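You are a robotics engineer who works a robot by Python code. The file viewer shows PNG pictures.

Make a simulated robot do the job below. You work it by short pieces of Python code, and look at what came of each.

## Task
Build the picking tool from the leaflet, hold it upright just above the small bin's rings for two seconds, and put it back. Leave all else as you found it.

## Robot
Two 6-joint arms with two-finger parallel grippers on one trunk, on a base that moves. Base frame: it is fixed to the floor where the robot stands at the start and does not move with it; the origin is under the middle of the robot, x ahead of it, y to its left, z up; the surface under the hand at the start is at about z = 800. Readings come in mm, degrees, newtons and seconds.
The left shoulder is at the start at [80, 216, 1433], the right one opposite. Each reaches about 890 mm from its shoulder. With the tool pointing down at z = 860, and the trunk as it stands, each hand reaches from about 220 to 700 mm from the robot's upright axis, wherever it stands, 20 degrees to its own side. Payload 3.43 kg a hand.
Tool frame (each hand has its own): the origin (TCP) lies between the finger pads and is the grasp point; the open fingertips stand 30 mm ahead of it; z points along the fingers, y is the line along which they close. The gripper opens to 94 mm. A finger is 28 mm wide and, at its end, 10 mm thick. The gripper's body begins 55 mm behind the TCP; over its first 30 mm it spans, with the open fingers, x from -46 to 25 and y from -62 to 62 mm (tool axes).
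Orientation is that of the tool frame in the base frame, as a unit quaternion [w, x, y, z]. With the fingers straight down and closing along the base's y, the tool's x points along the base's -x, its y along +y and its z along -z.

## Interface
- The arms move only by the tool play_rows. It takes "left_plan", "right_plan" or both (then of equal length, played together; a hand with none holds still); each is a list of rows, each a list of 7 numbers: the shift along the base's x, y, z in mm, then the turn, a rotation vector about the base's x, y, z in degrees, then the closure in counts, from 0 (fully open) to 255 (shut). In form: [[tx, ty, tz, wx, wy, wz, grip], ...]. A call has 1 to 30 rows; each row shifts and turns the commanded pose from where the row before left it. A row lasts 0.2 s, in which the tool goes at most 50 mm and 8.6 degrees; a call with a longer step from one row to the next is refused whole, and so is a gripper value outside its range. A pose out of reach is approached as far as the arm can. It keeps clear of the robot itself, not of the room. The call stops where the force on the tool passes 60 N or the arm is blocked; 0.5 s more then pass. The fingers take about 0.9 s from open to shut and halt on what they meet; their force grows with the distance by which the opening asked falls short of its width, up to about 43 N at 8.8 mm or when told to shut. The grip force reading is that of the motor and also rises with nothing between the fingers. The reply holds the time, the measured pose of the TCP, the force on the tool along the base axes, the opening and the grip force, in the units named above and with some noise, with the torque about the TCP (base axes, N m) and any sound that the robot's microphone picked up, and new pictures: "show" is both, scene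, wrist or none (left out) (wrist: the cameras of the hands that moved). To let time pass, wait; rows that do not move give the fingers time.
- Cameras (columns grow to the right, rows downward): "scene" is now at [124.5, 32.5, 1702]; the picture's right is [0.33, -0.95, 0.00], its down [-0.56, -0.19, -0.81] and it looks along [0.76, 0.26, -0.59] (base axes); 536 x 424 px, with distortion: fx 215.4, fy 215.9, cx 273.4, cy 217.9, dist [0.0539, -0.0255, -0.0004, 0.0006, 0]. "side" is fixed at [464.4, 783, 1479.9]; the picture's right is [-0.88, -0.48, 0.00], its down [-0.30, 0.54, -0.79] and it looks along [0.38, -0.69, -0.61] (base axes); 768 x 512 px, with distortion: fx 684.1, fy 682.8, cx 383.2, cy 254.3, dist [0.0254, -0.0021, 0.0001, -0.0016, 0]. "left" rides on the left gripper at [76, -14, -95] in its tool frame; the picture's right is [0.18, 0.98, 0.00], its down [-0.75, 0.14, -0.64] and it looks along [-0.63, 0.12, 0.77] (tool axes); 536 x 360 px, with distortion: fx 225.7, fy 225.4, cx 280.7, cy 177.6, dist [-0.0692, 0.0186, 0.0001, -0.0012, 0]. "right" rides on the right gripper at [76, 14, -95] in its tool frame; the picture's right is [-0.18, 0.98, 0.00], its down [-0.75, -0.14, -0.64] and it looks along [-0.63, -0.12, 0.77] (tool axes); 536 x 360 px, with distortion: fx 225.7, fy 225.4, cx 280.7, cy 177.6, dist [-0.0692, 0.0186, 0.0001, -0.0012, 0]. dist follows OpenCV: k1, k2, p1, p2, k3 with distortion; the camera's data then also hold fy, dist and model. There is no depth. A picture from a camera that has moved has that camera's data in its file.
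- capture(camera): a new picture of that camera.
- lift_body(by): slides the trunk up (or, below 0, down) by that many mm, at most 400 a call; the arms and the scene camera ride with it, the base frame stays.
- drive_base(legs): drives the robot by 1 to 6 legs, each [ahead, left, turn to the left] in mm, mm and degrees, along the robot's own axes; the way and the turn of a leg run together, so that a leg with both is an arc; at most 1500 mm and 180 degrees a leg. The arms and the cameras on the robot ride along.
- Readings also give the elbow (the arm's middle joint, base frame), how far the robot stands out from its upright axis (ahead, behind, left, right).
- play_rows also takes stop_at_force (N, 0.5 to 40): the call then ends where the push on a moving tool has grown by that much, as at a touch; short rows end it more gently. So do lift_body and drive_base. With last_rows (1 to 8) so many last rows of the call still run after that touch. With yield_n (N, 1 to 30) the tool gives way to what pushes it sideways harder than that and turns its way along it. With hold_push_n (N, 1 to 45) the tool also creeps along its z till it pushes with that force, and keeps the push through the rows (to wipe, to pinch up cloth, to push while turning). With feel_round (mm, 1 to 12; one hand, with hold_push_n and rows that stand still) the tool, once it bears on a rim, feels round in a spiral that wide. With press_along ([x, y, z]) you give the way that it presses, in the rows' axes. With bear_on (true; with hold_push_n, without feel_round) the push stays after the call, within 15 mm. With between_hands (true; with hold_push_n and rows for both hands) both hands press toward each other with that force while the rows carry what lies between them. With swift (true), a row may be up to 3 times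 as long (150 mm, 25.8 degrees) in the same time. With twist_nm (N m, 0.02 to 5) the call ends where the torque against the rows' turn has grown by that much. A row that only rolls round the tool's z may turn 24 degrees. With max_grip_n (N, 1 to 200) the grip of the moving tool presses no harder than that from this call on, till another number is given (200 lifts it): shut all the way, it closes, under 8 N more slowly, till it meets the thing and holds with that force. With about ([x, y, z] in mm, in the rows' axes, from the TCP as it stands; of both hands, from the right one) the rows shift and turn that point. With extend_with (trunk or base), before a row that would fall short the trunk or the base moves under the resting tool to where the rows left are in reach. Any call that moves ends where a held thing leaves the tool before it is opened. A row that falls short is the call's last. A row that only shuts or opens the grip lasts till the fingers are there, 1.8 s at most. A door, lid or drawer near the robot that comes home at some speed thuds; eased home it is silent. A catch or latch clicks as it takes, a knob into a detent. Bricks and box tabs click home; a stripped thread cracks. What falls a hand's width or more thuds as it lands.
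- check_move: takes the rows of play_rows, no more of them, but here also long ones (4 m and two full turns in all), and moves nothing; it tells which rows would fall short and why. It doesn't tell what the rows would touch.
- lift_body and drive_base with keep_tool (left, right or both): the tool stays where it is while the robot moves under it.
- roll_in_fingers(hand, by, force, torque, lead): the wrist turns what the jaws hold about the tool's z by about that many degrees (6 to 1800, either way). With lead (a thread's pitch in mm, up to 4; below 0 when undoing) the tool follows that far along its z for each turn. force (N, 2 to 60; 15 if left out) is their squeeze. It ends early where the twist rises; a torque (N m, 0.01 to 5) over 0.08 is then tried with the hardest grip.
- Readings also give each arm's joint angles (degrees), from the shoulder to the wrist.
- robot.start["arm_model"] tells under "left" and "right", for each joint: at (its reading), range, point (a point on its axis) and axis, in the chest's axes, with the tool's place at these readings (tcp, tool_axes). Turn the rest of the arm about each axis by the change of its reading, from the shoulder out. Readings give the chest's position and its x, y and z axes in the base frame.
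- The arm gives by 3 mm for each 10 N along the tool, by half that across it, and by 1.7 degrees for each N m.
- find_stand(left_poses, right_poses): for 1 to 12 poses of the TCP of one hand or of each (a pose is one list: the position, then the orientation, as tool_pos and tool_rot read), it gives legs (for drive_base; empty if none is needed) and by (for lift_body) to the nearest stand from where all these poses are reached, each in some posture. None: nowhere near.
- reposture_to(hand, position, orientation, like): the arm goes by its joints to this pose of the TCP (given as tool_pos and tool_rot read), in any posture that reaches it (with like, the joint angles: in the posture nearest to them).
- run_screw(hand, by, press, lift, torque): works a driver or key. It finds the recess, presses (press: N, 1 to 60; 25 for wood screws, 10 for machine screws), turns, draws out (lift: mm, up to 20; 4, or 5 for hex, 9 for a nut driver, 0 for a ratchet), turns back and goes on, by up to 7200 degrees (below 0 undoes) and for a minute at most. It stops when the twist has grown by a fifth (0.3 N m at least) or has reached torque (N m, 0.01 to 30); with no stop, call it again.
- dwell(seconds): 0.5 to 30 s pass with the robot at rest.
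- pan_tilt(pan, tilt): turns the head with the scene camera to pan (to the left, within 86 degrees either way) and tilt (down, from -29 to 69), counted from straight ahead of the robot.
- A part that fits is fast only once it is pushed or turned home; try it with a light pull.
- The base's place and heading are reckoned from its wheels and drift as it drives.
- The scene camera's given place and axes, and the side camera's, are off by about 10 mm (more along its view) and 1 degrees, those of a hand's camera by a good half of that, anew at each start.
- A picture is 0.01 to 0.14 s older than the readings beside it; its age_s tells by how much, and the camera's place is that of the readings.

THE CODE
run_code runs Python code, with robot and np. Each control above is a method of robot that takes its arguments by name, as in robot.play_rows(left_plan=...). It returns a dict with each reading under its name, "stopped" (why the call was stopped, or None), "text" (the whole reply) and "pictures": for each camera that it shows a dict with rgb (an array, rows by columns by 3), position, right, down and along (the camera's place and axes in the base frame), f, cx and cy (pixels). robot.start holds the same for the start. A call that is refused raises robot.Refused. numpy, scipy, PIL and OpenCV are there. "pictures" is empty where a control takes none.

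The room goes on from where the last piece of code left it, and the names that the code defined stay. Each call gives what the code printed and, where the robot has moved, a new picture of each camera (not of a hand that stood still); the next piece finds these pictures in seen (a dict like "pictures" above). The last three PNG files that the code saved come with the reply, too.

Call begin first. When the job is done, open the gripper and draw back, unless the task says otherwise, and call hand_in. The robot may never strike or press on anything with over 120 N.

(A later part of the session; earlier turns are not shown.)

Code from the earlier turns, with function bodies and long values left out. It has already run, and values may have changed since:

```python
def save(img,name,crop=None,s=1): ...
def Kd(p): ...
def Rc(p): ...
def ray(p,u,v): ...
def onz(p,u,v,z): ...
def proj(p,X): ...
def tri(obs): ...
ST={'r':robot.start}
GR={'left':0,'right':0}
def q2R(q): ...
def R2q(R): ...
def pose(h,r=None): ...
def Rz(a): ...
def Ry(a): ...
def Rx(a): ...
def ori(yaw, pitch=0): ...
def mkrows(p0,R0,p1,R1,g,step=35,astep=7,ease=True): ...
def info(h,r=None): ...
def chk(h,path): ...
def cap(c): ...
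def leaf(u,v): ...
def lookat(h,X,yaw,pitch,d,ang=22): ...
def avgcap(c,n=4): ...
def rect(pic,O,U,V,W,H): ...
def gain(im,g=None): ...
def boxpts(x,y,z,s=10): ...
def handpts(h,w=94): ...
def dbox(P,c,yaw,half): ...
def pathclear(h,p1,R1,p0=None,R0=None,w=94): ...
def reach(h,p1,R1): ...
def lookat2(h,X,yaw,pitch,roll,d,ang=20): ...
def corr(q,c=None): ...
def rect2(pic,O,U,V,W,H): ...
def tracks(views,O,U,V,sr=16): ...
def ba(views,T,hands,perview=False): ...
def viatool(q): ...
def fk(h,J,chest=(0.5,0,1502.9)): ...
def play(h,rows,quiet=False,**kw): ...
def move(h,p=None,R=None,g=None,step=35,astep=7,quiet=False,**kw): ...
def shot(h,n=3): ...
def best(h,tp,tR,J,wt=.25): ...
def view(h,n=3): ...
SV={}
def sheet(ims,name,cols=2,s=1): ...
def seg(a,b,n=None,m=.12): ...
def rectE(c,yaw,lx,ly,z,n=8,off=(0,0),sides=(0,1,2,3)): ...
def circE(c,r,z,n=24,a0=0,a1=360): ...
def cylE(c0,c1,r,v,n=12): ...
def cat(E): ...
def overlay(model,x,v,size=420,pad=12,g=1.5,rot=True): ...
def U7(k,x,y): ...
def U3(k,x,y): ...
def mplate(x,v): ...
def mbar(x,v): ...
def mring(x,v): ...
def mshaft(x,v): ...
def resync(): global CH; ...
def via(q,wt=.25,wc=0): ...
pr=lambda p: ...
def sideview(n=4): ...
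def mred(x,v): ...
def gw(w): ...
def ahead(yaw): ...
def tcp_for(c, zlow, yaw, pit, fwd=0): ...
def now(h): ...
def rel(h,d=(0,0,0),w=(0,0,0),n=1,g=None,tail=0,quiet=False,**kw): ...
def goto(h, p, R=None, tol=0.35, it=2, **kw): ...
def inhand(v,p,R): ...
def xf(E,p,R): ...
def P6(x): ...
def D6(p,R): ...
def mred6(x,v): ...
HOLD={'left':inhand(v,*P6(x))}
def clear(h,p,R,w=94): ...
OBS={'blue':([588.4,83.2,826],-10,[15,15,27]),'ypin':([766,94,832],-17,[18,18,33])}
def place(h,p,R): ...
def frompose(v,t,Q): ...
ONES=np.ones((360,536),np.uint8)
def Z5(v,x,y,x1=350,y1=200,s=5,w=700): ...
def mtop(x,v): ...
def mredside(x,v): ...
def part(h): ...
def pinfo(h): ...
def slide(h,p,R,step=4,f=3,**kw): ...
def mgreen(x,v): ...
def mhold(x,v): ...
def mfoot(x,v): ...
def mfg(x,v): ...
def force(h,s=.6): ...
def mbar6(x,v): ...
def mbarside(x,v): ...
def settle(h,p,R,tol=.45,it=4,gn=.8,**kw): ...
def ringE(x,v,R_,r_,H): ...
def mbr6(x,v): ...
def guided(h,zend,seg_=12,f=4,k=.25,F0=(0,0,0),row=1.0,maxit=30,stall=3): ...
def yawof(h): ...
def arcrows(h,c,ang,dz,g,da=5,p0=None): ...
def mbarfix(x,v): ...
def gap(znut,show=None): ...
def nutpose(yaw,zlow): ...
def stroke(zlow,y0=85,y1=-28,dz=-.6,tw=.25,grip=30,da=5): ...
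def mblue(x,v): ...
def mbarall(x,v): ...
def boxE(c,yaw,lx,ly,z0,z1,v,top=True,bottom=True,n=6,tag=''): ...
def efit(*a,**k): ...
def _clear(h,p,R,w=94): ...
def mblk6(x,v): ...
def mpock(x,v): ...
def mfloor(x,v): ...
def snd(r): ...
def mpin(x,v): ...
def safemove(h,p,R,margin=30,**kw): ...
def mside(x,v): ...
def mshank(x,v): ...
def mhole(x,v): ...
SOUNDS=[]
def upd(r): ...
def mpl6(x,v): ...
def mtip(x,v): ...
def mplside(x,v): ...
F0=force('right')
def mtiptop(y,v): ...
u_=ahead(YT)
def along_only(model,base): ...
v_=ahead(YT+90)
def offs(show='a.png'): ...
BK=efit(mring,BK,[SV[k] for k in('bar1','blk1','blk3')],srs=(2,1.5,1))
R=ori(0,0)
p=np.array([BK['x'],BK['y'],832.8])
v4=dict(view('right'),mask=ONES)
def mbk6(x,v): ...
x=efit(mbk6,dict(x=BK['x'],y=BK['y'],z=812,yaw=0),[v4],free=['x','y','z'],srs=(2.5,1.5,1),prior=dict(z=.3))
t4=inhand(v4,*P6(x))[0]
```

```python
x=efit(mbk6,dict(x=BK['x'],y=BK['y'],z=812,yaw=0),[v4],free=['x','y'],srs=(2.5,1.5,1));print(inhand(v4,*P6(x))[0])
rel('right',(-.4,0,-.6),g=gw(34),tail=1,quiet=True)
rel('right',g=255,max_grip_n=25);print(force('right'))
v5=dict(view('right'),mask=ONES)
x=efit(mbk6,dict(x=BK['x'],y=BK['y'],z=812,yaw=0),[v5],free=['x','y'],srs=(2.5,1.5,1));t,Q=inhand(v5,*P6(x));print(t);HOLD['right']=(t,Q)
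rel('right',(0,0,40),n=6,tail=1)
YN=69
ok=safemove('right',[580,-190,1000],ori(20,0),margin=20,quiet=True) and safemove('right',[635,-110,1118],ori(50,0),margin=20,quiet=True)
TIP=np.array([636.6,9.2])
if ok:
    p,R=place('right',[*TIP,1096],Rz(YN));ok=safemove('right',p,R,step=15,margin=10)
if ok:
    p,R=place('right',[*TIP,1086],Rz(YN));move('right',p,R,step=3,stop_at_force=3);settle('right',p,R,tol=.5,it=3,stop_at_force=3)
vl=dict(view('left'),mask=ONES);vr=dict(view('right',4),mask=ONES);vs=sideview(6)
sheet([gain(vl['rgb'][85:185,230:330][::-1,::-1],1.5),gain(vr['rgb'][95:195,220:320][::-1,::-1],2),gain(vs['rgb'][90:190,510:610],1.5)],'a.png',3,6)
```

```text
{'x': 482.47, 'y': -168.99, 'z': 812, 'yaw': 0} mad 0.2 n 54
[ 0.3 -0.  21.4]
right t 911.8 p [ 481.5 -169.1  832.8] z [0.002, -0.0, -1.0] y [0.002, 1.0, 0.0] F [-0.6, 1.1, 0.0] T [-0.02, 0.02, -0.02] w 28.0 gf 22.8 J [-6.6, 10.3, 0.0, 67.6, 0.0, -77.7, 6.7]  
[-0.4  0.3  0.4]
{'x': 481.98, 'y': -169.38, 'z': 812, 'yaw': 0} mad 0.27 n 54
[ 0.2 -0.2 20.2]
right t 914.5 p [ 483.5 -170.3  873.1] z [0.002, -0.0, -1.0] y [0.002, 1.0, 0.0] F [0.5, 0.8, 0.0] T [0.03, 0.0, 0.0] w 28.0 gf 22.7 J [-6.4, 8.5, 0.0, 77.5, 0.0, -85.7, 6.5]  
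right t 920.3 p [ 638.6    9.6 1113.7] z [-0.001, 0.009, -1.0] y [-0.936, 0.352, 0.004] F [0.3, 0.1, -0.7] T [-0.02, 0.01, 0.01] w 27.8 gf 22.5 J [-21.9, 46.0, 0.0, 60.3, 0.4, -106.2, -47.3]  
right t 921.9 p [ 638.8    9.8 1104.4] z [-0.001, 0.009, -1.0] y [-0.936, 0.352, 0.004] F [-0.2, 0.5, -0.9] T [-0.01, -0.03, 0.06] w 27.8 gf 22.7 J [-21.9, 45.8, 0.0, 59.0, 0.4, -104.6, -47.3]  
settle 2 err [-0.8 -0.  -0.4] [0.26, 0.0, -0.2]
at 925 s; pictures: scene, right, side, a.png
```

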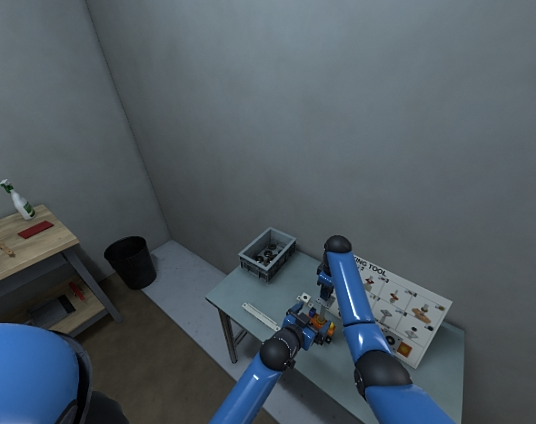

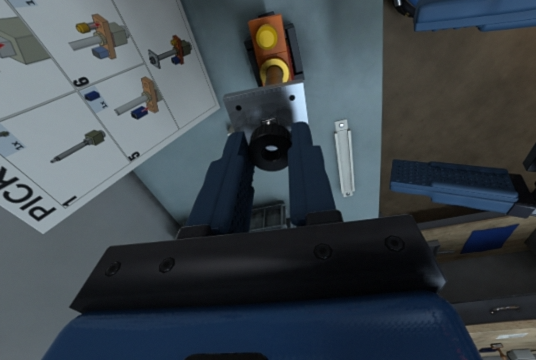

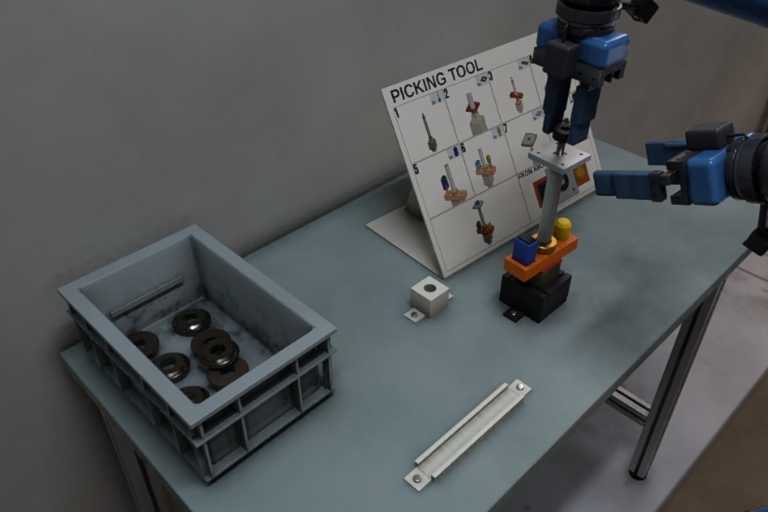

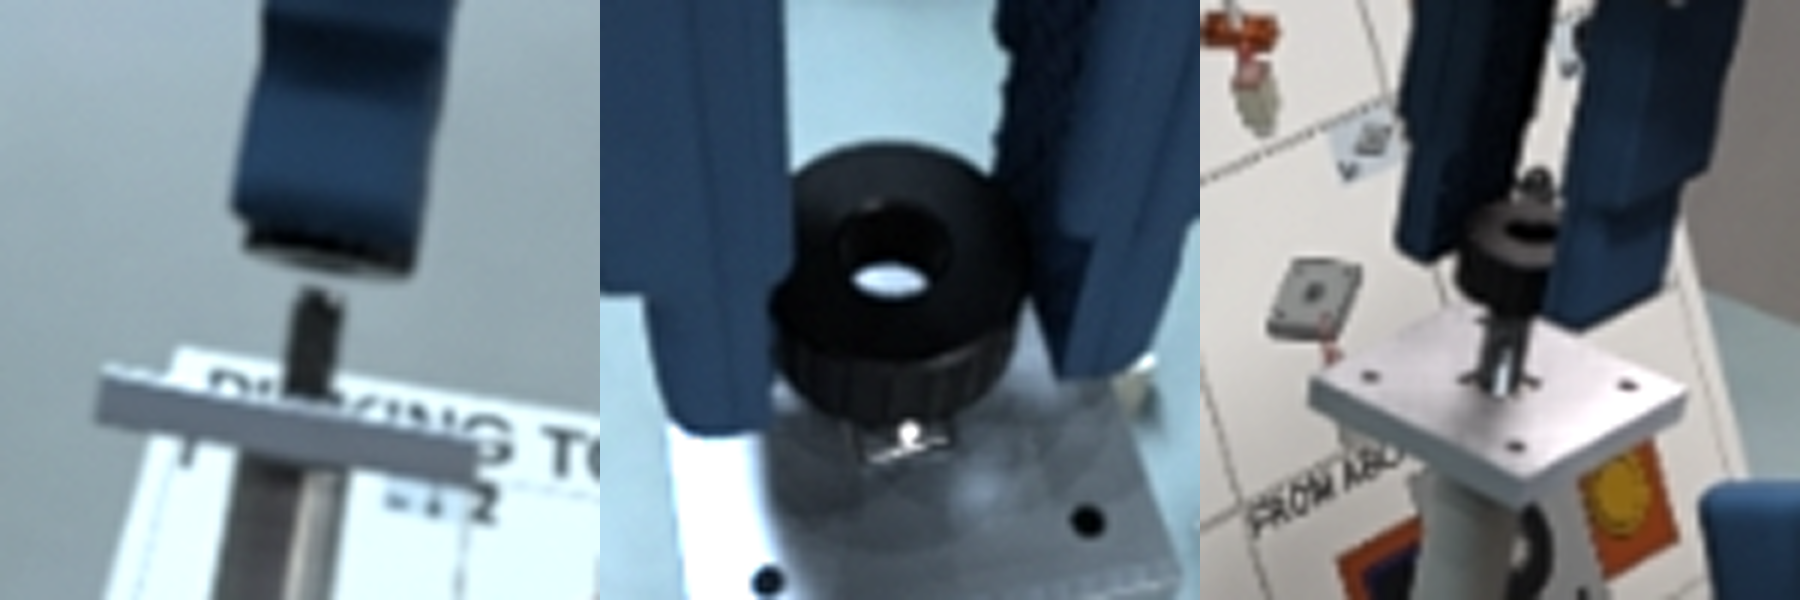

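```python
def mplnear(x,v):
    E=rectE((0,0),0,55.8,55.8,0,12,sides=(2,))+[seg((-28,s*27.9,0),(-8,s*27.9,0),6) for s in(1,-1)]
    for sy in(1,-1): E+=circE((-19,sy*19),1.65,0,10)
    return xf(E,*P6(x))
def mnutL(x,v): return cylE([x['x'],x['y'],x['z']-11.6],[x['x'],x['y'],x['z']-10.2],14.05,v,3)
def mpinL(x,v): return cylE([x['x'],x['y'],1053],[x['x'],x['y'],x['zt']],x['r'],v,8)+cylE([x['x'],x['y'],1000],[x['x'],x['y'],1038],9.6,v,8)
def offn(show='a.png'):
    vl=dict(view('left'),mask=ONES);vr=dict(view('right',3),mask=ONES)
    n0=frompose(vr,*HOLD['right'])
    n=efit(mbk6,n0,[vr],free=['x','y'],srs=(2,1.2),verbose=False)
    pl=efit(mplnear,dict(x=TIP[0],y=TIP[1],z=1050,yaw=69),[vr],free=['x','y','yaw'],srs=(3,2,1.2),verbose=False)
    dr=np.array([pl['x']-n['x'],pl['y']-n['y'],0])
    ma=along_only(mnutL,n);a=efit(ma,dict(s=-1),[vl],srs=(2.5,1.5,1),verbose=False)
    mb=along_only(mpinL,dict(x=n['x'],y=n['y'],r=4.5,zt=min(1066,n['z']-13)));b=efit(mb,dict(s=a['s']),[vl],srs=(2.5,1.5,1),verbose=False)
    print('along(left cam)',round(b['s']-a['s'],2),'along(right cam)',round(dr@u_,2),'left',round(dr@v_,2),'nut z',round(n0['z'],1),'plate yaw',round(pl['yaw'],1))
    sheet([overlay(mbk6,n,vr,400,g=2.5),overlay(mplnear,pl,vr,400,g=2),overlay(ma,a,vl,400),overlay(mb,b,vl,400)],show,4)
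    return u_*(b['s']-a['s'])+v_*(dr@v_)
F0=force('right');d=offn()
for i in range(3):
    rel('right',np.r_[np.clip(d[:2]*.7,-.7,.7),-1.0],n=2,tail=2,quiet=True);F=force('right',.5)-F0
    print(part('right')[0],F);d=offn()
    if F[2]>2.5: break
```

```text
along(left cam) -0.22 along(right cam) 0.56 left -0.87 nut z 1085.6 plate yaw 69.3
[ 635.8    7.9 1086.1] [ 0.5 -0.6  0.7]
along(left cam) 1.04 along(right cam) 1.88 left -0.45 nut z 1086.1 plate yaw 69.7
[ 636.5    9.4 1085.6] [-0.2 -0.4  0.7]
along(left cam) -0.43 along(right cam) 0.51 left -0.18 nut z 1085.6 plate yaw 69.7
[ 636.6    8.2 1084.1] [ 0.6 -0.2  0.5]
along(left cam) 0.84 along(right cam) 1.45 left -0.01 nut z 1084.1 plate yaw 69.7
at 934 s; pictures: scene, side, a.png
```

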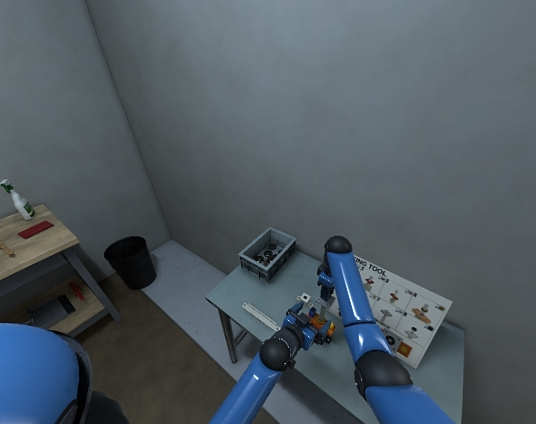

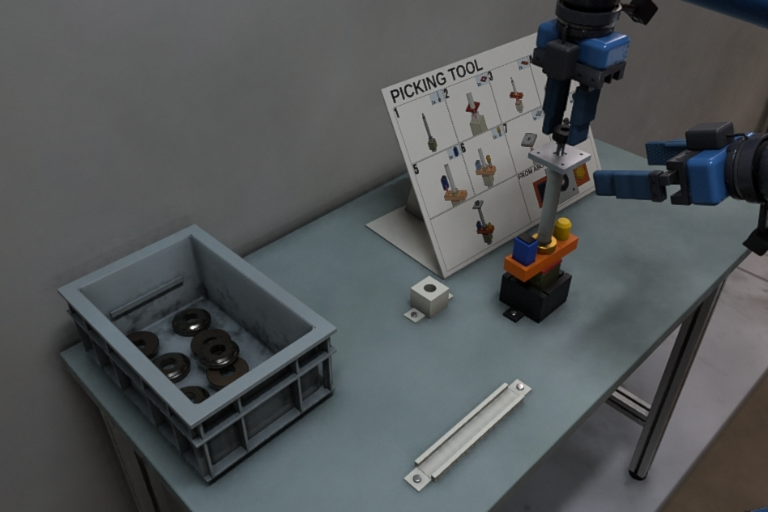

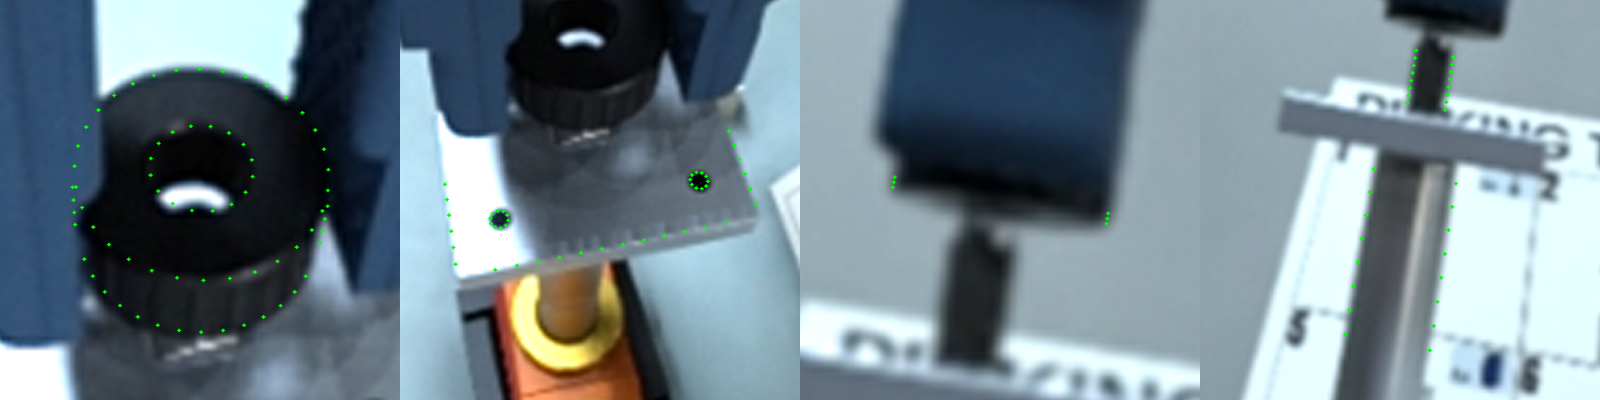

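```python
for i in range(14):
    rel('right',np.r_[np.clip(d[:2]*.35,-.4,.4),-1.0],n=2,tail=2,quiet=True);F=force('right',.5)-F0
    print(part('right')[0],F);d=offn()
    if F[2]>4: break
```

```text
[ 636.6    9.4 1083.1] [ 0.1 -0.1  0.7]
along(left cam) -0.36 along(right cam) 0.27 left -0.45 nut z 1083.1 plate yaw 69.4
[ 635.9    8.8 1082.8] [-0.2 -0.7  0.7]
along(left cam) -0.04 along(right cam) 1.08 left -0.82 nut z 1082.8 plate yaw 69.6
[ 637.     8.6 1082. ] [-0.3 -0.5  0.8]
along(left cam) 0.78 along(right cam) 1.55 left 0.11 nut z 1082.0 plate yaw 69.7
[ 637.1    8.4 1079.9] [ 0.2 -0.1  0.6]
along(left cam) 0.5 along(right cam) 1.42 left 0.64 nut z 1079.9 plate yaw 69.7
[ 636.1    9.  1079. ] [ 0.3 -0.6  0.8]
along(left cam) 0.01 along(right cam) 0.73 left -0.1 nut z 1079.0 plate yaw 69.8
[ 637.5    8.6 1078.9] [ 0.2 -0.6  0.4]
along(left cam) 0.36 along(right cam) 1.26 left 0.42 nut z 1078.9 plate yaw 69.9
[ 637.9    8.6 1076.9] [-0.3 -0.7  1. ]
along(left cam) 0.21 along(right cam) 0.68 left 0.65 nut z 1076.9 plate yaw 69.7
[ 637.4   10.  1076.4] [ 0.  -0.6  0.9]
along(left cam) -0.92 along(right cam) -0.37 left 0.44 nut z 1075.6 plate yaw 69.7
[ 636.6    9.5 1075.8] [ 0.1 -0.5  0.6]
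along(left cam) -0.45 along(right cam) 0.59 left -0.02 nut z 1075.8 plate yaw 69.7
[ 636.7    9.6 1075.3] [ 0.2 -0.1  0.8]
along(left cam) -0.59 along(right cam) 0.45 left 0.17 nut z 1075.3 plate yaw 69.7
[ 636.6    9.5 1074.1] [-0.  -0.1  0.5]
along(left cam) -0.47 along(right cam) 0.38 left 0.03 nut z 1074.1 plate yaw 69.8
[ 636.1    8.9 1072.4] [ 0.2 -0.5  0.7]
along(left cam) 0.0 along(right cam) 0.58 left -0.01 nut z 1072.4 plate yaw 69.5
[ 637.1    8.6 1071.7] [0.4 0.4 0.6]
along(left cam) 0.6 along(right cam) 1.36 left 0.71 nut z 1071.7 plate yaw 69.7
[ 635.8    9.  1069. ] [ 0.5 -0.3 -0.4]
along(left cam) -0.06 along(right cam) 0.52 left 0.35 nut z 1069.4 plate yaw 70.7
at 968 s; pictures: scene, right, side, a.png
```

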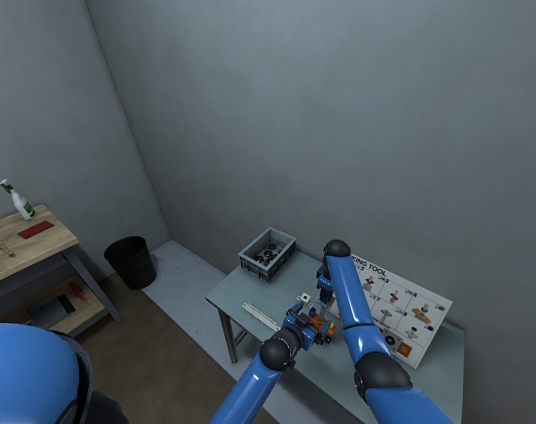

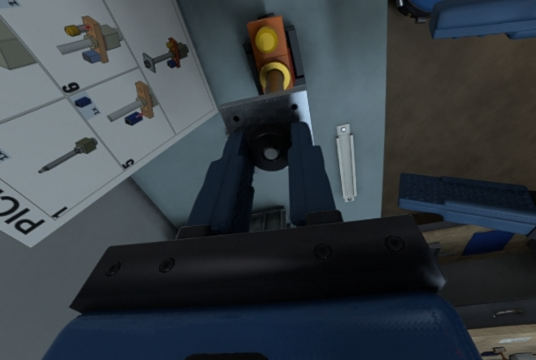

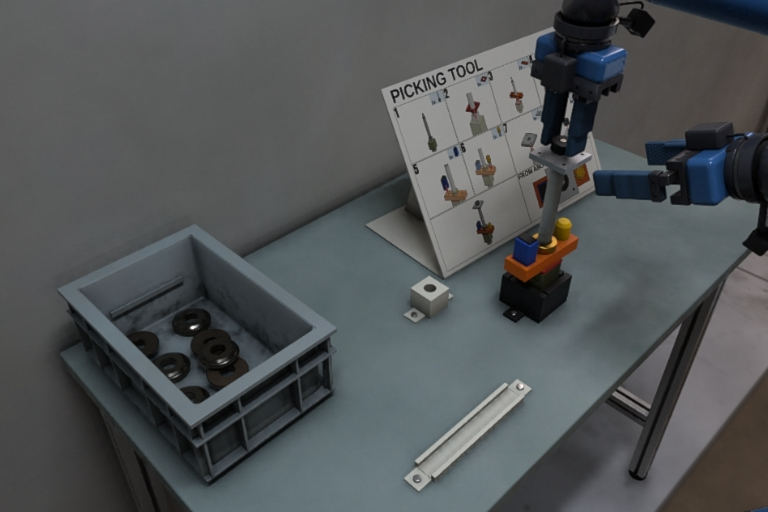

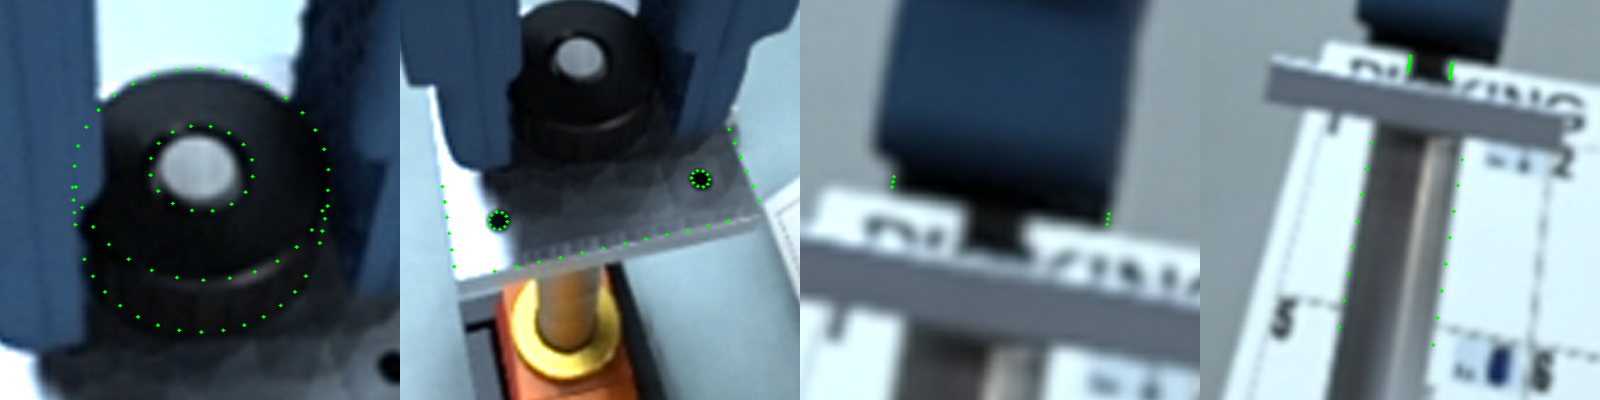

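```python
rel('left',-ahead(-21)*25,n=3,quiet=True)
for i in range(8):
    rel('right',(0,0,-.8),n=2,tail=2,quiet=True);F=force('right',.5)-F0
    print(part('right')[0],F)
    if F[2]>3: break
print([l for l in ST['r']['text'].split('\n') if 'allow' in l],ST['r']['right_joint angles'])
vl=dict(view('left'),mask=ONES)
sheet([gain(vl['rgb'][85:165,240:320][::-1,::-1],1.5)],'a.png',1,8)
```

```text
[ 636.9    8.  1069.1] [-0.3  0.  -1.2]
[ 637.1    8.6 1069.3] [ 0.1 -0.   1.4]
[ 636.5    8.4 1069.4] [ 0.9 -0.   3.4]
[] [-21.8, 44.6, 0.0, 58.7, 0.5, -103.0, -46.8]
at 974 s; pictures: scene, left, side, a.png
```

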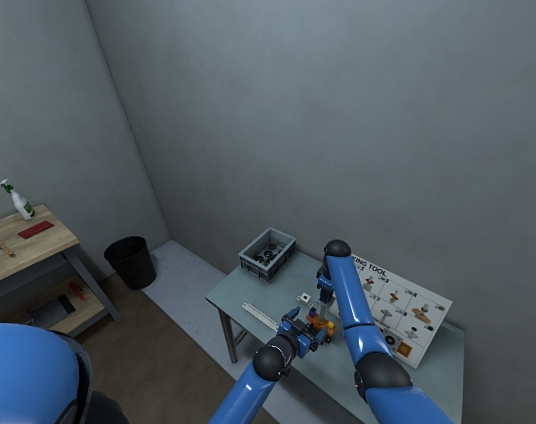

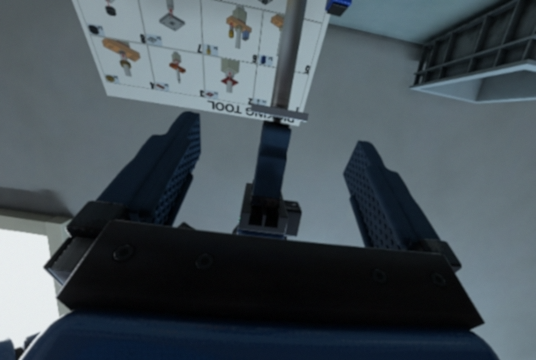

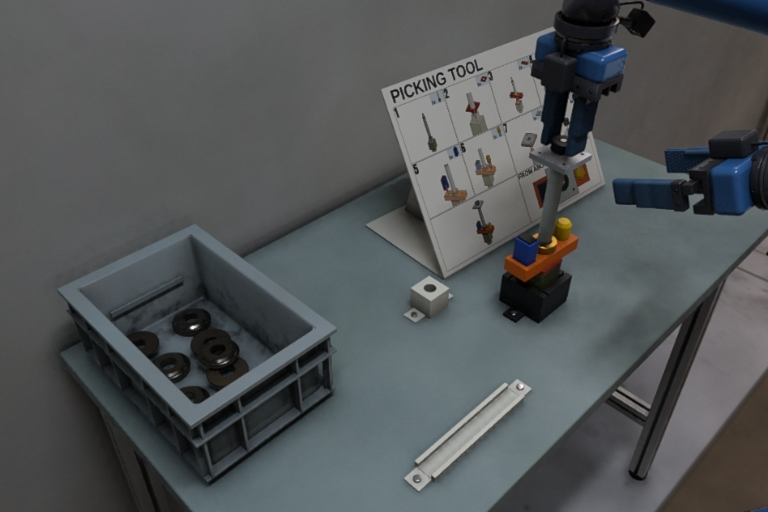

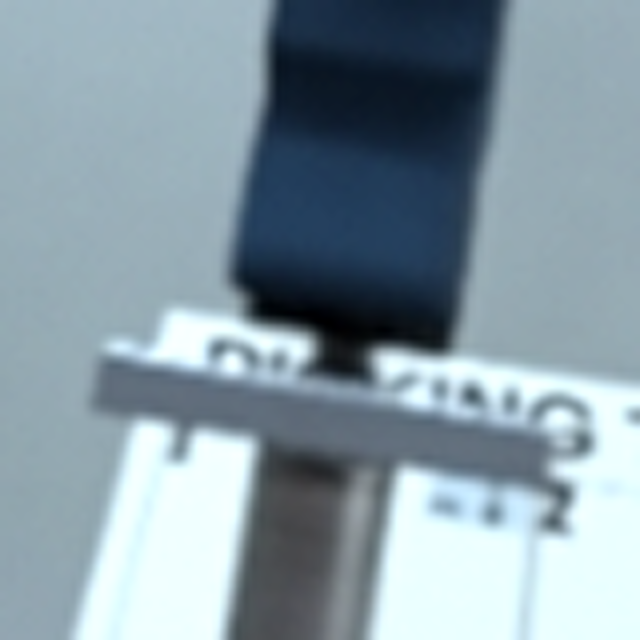

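```python
def nutz(znut):
    vr=dict(view('right',3),mask=ONES)
    return vr
def turn(ang,dz,tw=.15,da=8):
    n=int(np.ceil(abs(ang)/da));f=np.r_[.4,np.ones(n-1),.4];f/=f.sum()
    kw=dict(twist_nm=tw) if tw else {}
    return play('right',[[0,0,float(dz*k),0,0,float(ang*k),GR['right']] for k in f],quiet=True,**kw)
def rep(r,tag=''):
    F=force('right',.5)-F0;print(tag,'yaw',round(yawof('right'),1),now('right')[0],'F',F,'T',ST['r']['right_ft_torque'],'w',ST['r']['right_grip_width'],r['stopped'] or '');return F
ims=[]
def peek(): ims.append(gain(avgcap('left',2)['rgb'][90:150,245:315][::-1,::-1],1.5))
r=turn(-80,-.35);rep(r)
if not r['stopped']: r=turn(-80,-.35);rep(r)
peek()
for i in range(2):
    if r['stopped']: break
    z0=now('right')[0][2];F=force('right',.5)-F0
    rel('right',(0,0,.25*max(F[2],0)),g=gw(36),quiet=True)
    r=turn(130-yawof('right')%360+(360 if yawof('right')<0 else 0),0,tw=None);rep(r,'back')
    rel('right',g=255,max_grip_n=25,quiet=True);rep(r,'shut')
    r=turn(-220,-1.3);rep(r,'turn');peek()
sheet(ims,'a.png',3,8)
```

```text
yaw -11.3 [ 636.6    9.7 1089.7] F [ 1.  -0.1  3.7] T [0.05, -0.05, 0.0] w 27.9 
 yaw -91.6 [ 637.2    9.4 1089.1] F [ 0.1 -0.7  4.1] T [0.0, 0.02, 0.04] w 27.9 
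back yaw 130.0 [ 636.1    9.9 1087.4] F [ 0.6 -0.4  0.4] T [-0.01, -0.03, -0.02] w 35.6 
shut yaw 130.0 [ 635.8    9.8 1088.3] F [0.7 0.1 1. ] T [0.02, -0.01, 0.0] w 27.5 
turn yaw -89.7 [ 635.1    8.4 1088. ] F [ 0.2 -0.2 -3.7] T [0.02, 0.02, 0.02] w 27.5 
back yaw 129.7 [ 635.9    7.8 1088.5] F [-0.2  0.   0.6] T [-0.01, 0.0, 0.0] w 35.7 
shut yaw 129.7 [ 636.     8.6 1088.5] F [0.5 0.4 1.9] T [-0.01, -0.01, -0.04] w 27.6 
turn yaw -89.9 [ 636.1   10.4 1088.5] F [ 0.6 -0.6 -1.6] T [0.05, -0.12, -0.02] w 27.5
at 1014 s; pictures: scene, right, side, a.png
```

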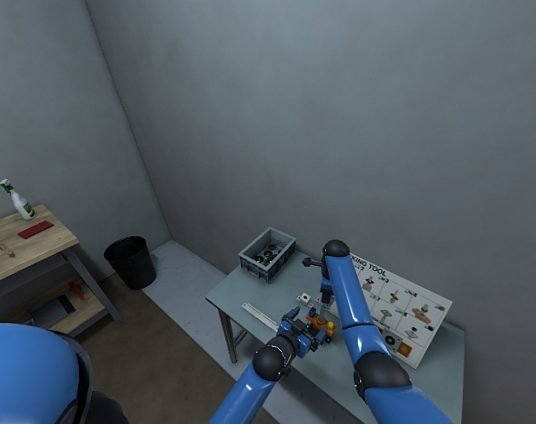

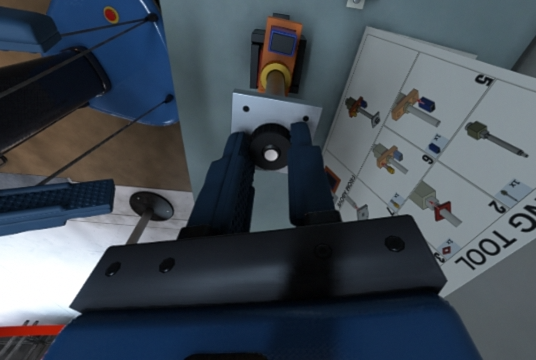

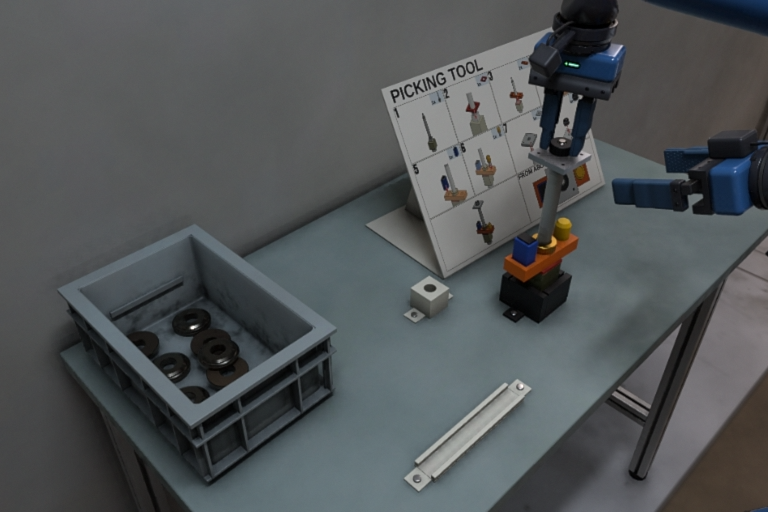

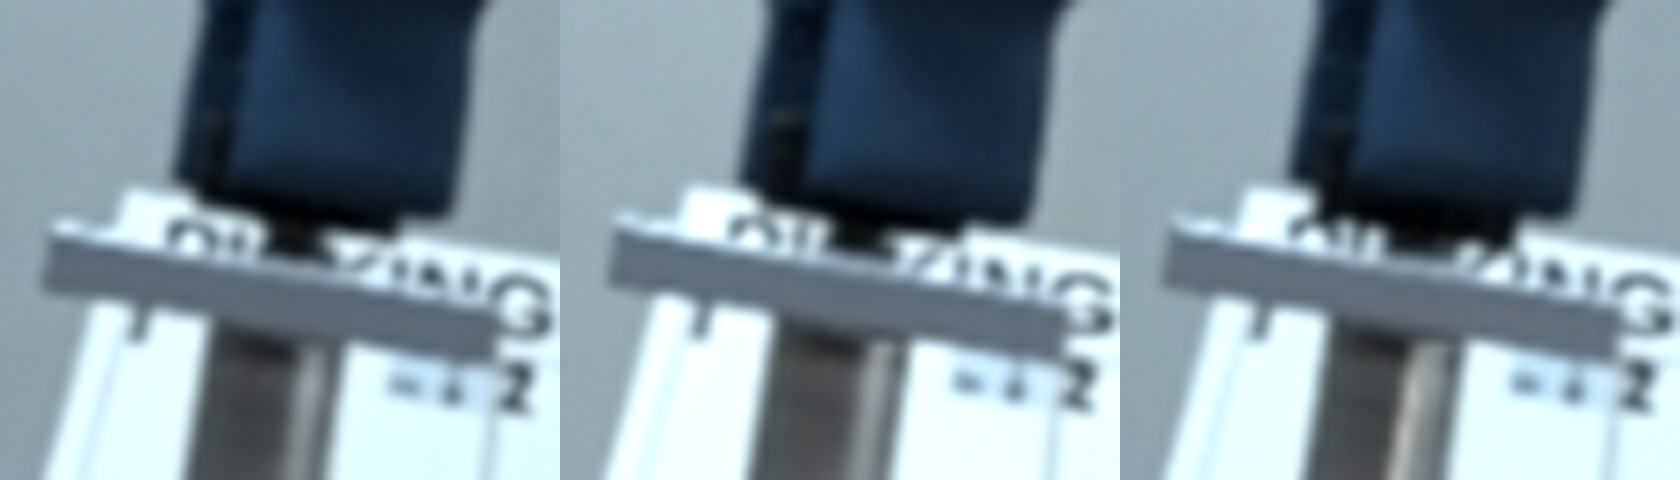

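```python
cum=600;ims=[]
def regrip(y0=130,g=25):
    rel('right',g=gw(36),quiet=True)
    zt=max(1069.3-1.5*cum/360,1062)+20.6
    e=np.array([TIP[0],TIP[1],zt])-now('right')[0]
    ang=y0-yawof('right');n=int(np.ceil(abs(ang)/8));f=np.r_[.4,np.ones(n-1),.4];f/=f.sum();e*=[.5,.5,.8]
    play('right',[[*map(float,e*k),0,0,float(ang*k),GR['right']] for k in f],quiet=True)
    rel('right',g=255,max_grip_n=g,quiet=True)
for i in range(7):
    regrip();print('  z',now('right')[0])
    r=turn(-220,-1.3,tw=.12);cum+=130-yawof('right');rep(r,'turn %d'%cum);peek()
    if r['stopped']: break
sheet(ims,'a.png',4,6)
```

```text
z [ 636.1    9.5 1089.1]
turn 819 yaw -90.0 [ 635.6    9.5 1088.5] F [ 0.8 -0.8 -1.2] T [-0.04, -0.11, 0.0] w 28.1 
  z [ 636.4    9.9 1086.3]
turn 1039 yaw -89.8 [ 636.2    8.2 1085.1] F [ 0.4 -0.   1.2] T [0.05, -0.1, -0.01] w 27.8 
(cmd resync)
  z [ 636.6    8.8 1086.2]
turn 1259 yaw -89.6 [ 635.3    8.6 1085.1] F [ 0.6 -0.3  0.9] T [0.03, -0.12, 0.01] w 27.2 
  z [ 635.3    8.5 1084.7]
(cmd resync)
turn 1432 yaw -43.1 [ 634.7    8.5 1083.7] F [ 0.3 -0.3  0.6] T [0.07, 0.03, -0.03] w 27.9 stopped in row 23 (right hand): the torque grew by the amount asked; the commanded pose is now the measured one
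at 1075 s; pictures: scene, right, side, a.png
```

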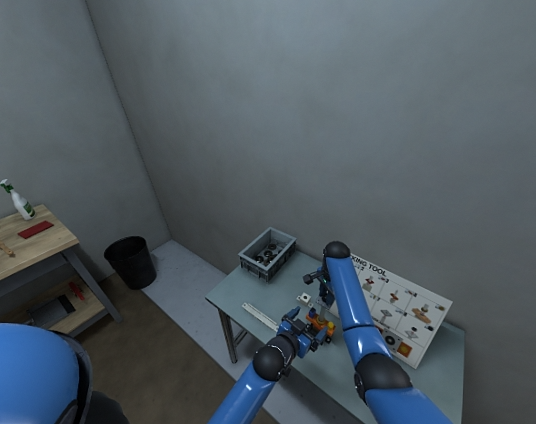

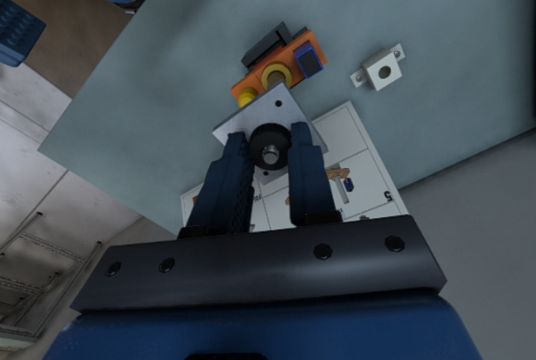

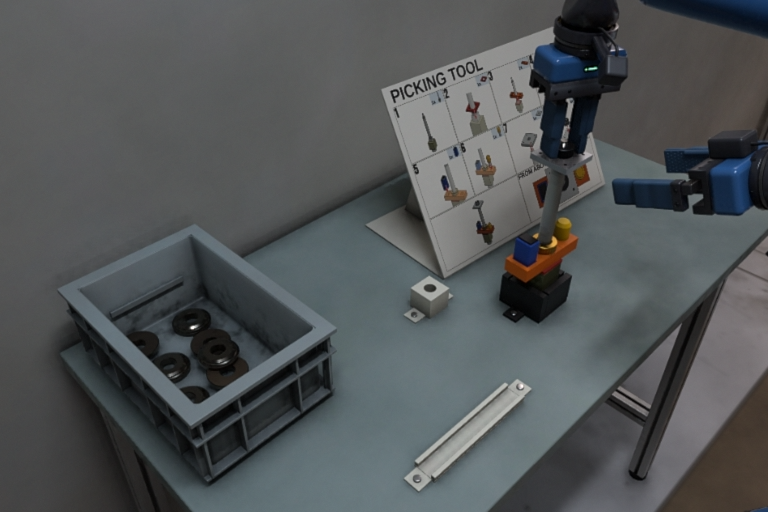

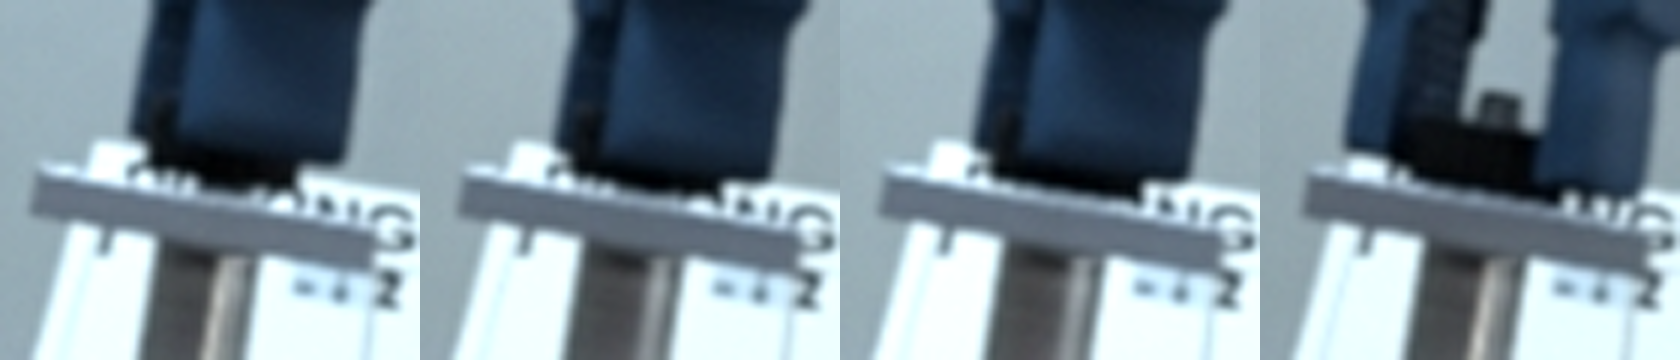

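```python
def tz(): return np.mean([upd(robot.dwell(seconds=.5))['right_ft_torque'] for k in range(2)],0)
ims=[]
done=False
for s_ in range(3):
    regrip(g=35);print('  z',now('right')[0])
    for i in range(7):
        y0=yawof('right');r=turn(-30,-.15,tw=.25,da=5);cum+=y0-yawof('right');T_=tz()
        print(round(cum),round(yawof('right')),T_.round(2).tolist(),ST['r']['right_mean force'],ST['r']['right_grip_width'],r['stopped'] or '')
        if r['stopped'] or T_[2]>.12: done=True;break
    peek()
    if done: break
sheet(ims,'a.png',3,8)
```

```text
z [ 634.5    8.8 1084.8]
1462 100 [0.12, -0.04, 0.12] [0.69, 1.53, 1.15] 27.1 
(cmd resync)
1481 82 [0.04, 0.06, 0.01] [0.22, 0.54, 0.23] 27.1 stopped in row 5 (right hand): the torque grew by the amount asked; the commanded pose is now the measured one
at 1090 s; pictures: scene, right, side, a.png
```

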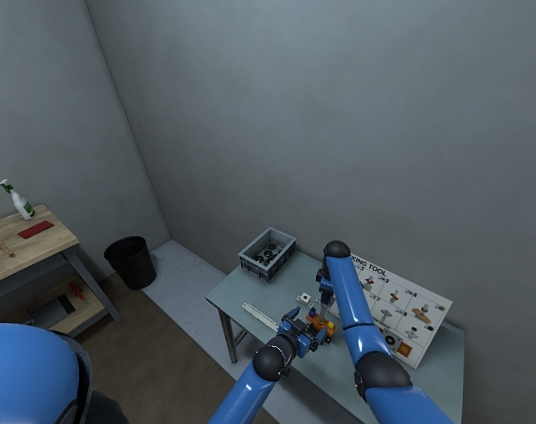

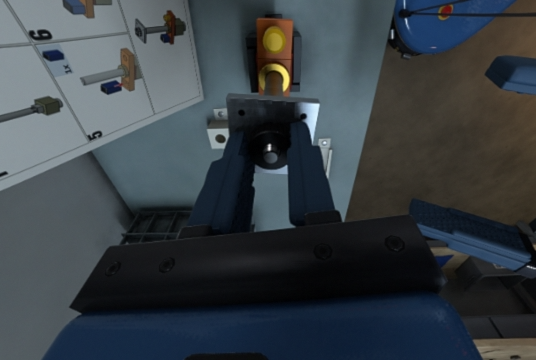

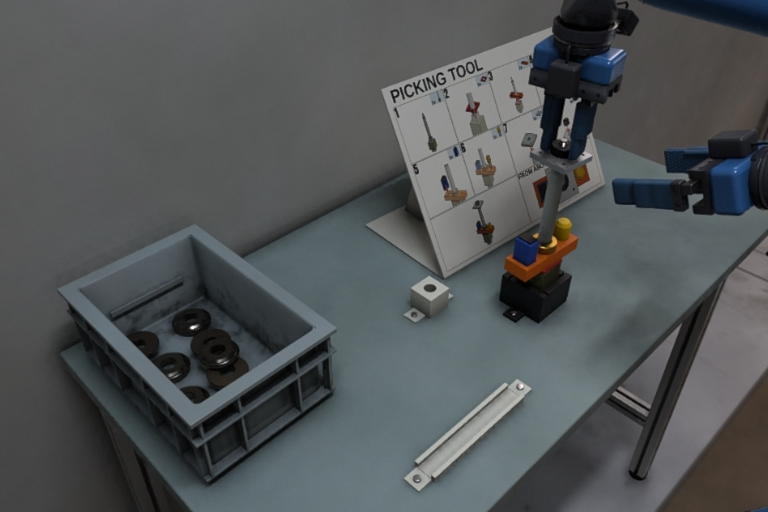

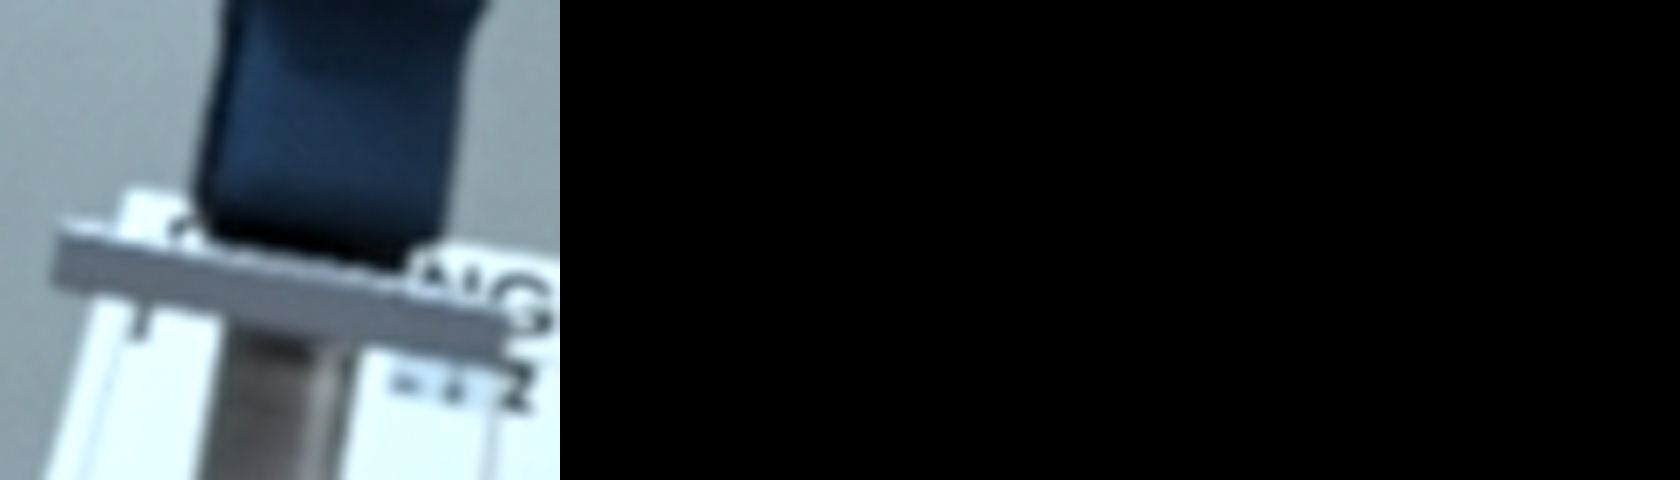

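```python
rel('right',g=255,max_grip_n=200,quiet=True)
for i in range(16):
    y0=yawof('right');r=turn(-5,-.02,tw=.5,da=1.5);cum+=y0-yawof('right');T_=tz()
    print(round(cum),round(yawof('right'),1),T_.round(2).tolist(),ST['r']['right_mean force'],ST['r']['right_grip_width'],r['stopped'] or '')
    if r['stopped'] or T_[2]>.42: break
ims=[];peek();sheet(ims,'a.png',1,10)
```

```text
1485 77.6 [-0.0, -0.02, 0.21] [0.89, 0.77, 0.93] 27.0 
1490 72.6 [-0.02, -0.05, 0.27] [0.31, 0.45, 1.23] 27.0 
1494 67.6 [0.01, -0.08, 0.28] [1.53, 0.3, 1.61] 27.0 
1499 62.8 [0.02, -0.11, 0.31] [1.65, 0.19, 1.24] 27.0 
1504 57.5 [0.0, -0.09, 0.32] [1.4, 0.35, 1.46] 27.0 
1508 52.6 [0.04, 0.0, 0.38] [0.94, 0.35, 2.99] 27.1 
1513 47.8 [0.06, -0.04, 0.45] [1.62, 1.2, 1.33] 27.1
at 1108 s; pictures: scene, right, side, a.png
```

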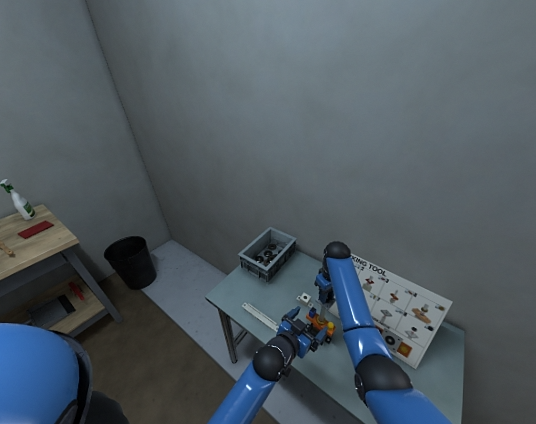

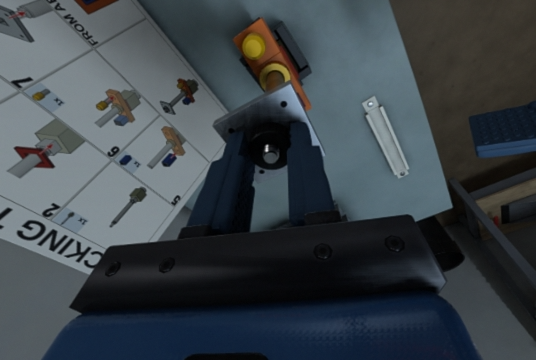

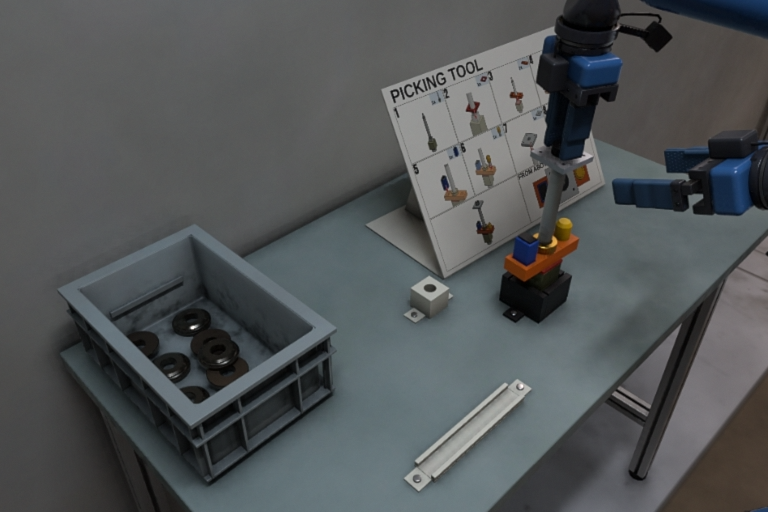

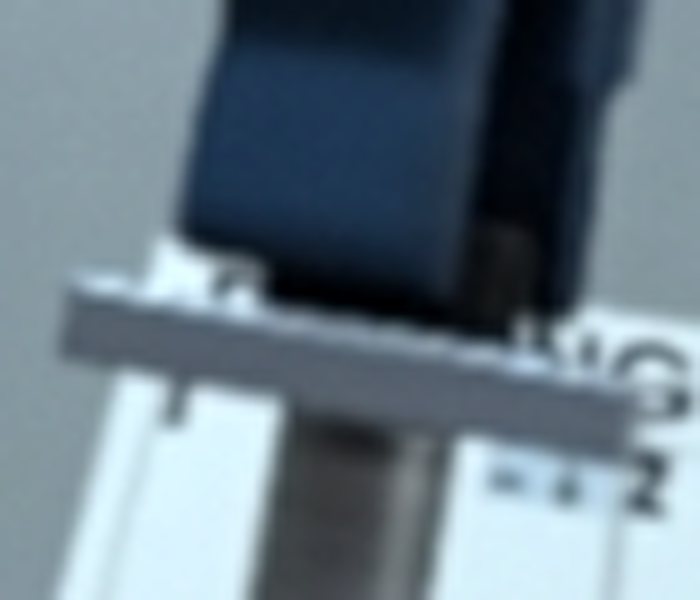

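```python
turn(1.5,0,tw=None,da=1)
rel('right',g=gw(44),quiet=True)
rel('right',(0,0,28),n=5,tail=1,stop_at_force=4)
vtop=dict(view('right'),mask=ONES)
print(safemove('right',[630,-120,1108],ori(50,0),margin=8,quiet=True))
print(safemove('right',[520,-330,1030],ori(10,30),margin=20,quiet=True))
p,R=lookat2('left',[637,9,1052],-21,66,0,190,25);safemove('left',p,R,margin=12,quiet=True)
va=dict(view('left',5),mask=ONES)
p,R=lookat2('left',[637,9,955],-21,62,0,300,22);safemove('left',p,R,margin=12,quiet=True)
vb=dict(view('left',5),mask=ONES);vs=sideview(6)
save(gain(va['rgb'][90:170,230:330][::-1,::-1],1.4),'a.png',s=8)
sheet([gain(vb['rgb'][0:240,190:370][::-1,::-1],1.4),gain(vs['rgb'][110:350,460:640],1.5),gain(vtop['rgb'][0:240,180:360][::-1,::-1],1.8)],'b.png',3,3.5)
print(SOUNDS)
```

```text
right t 1111.3 p [ 635.4    9.7 1113.3] z [0.008, 0.006, -1.0] y [-0.75, 0.662, -0.002] F [0.9, -0.6, -0.1] T [0.0, 0.02, 0.0] w 43.9 gf 0.2 J [-22.0, 45.1, 0.0, 61.8, 0.2, -106.4, -26.4]  
True
True
[]
at 1120 s; pictures: scene, right, left, side, a.png, b.png
```

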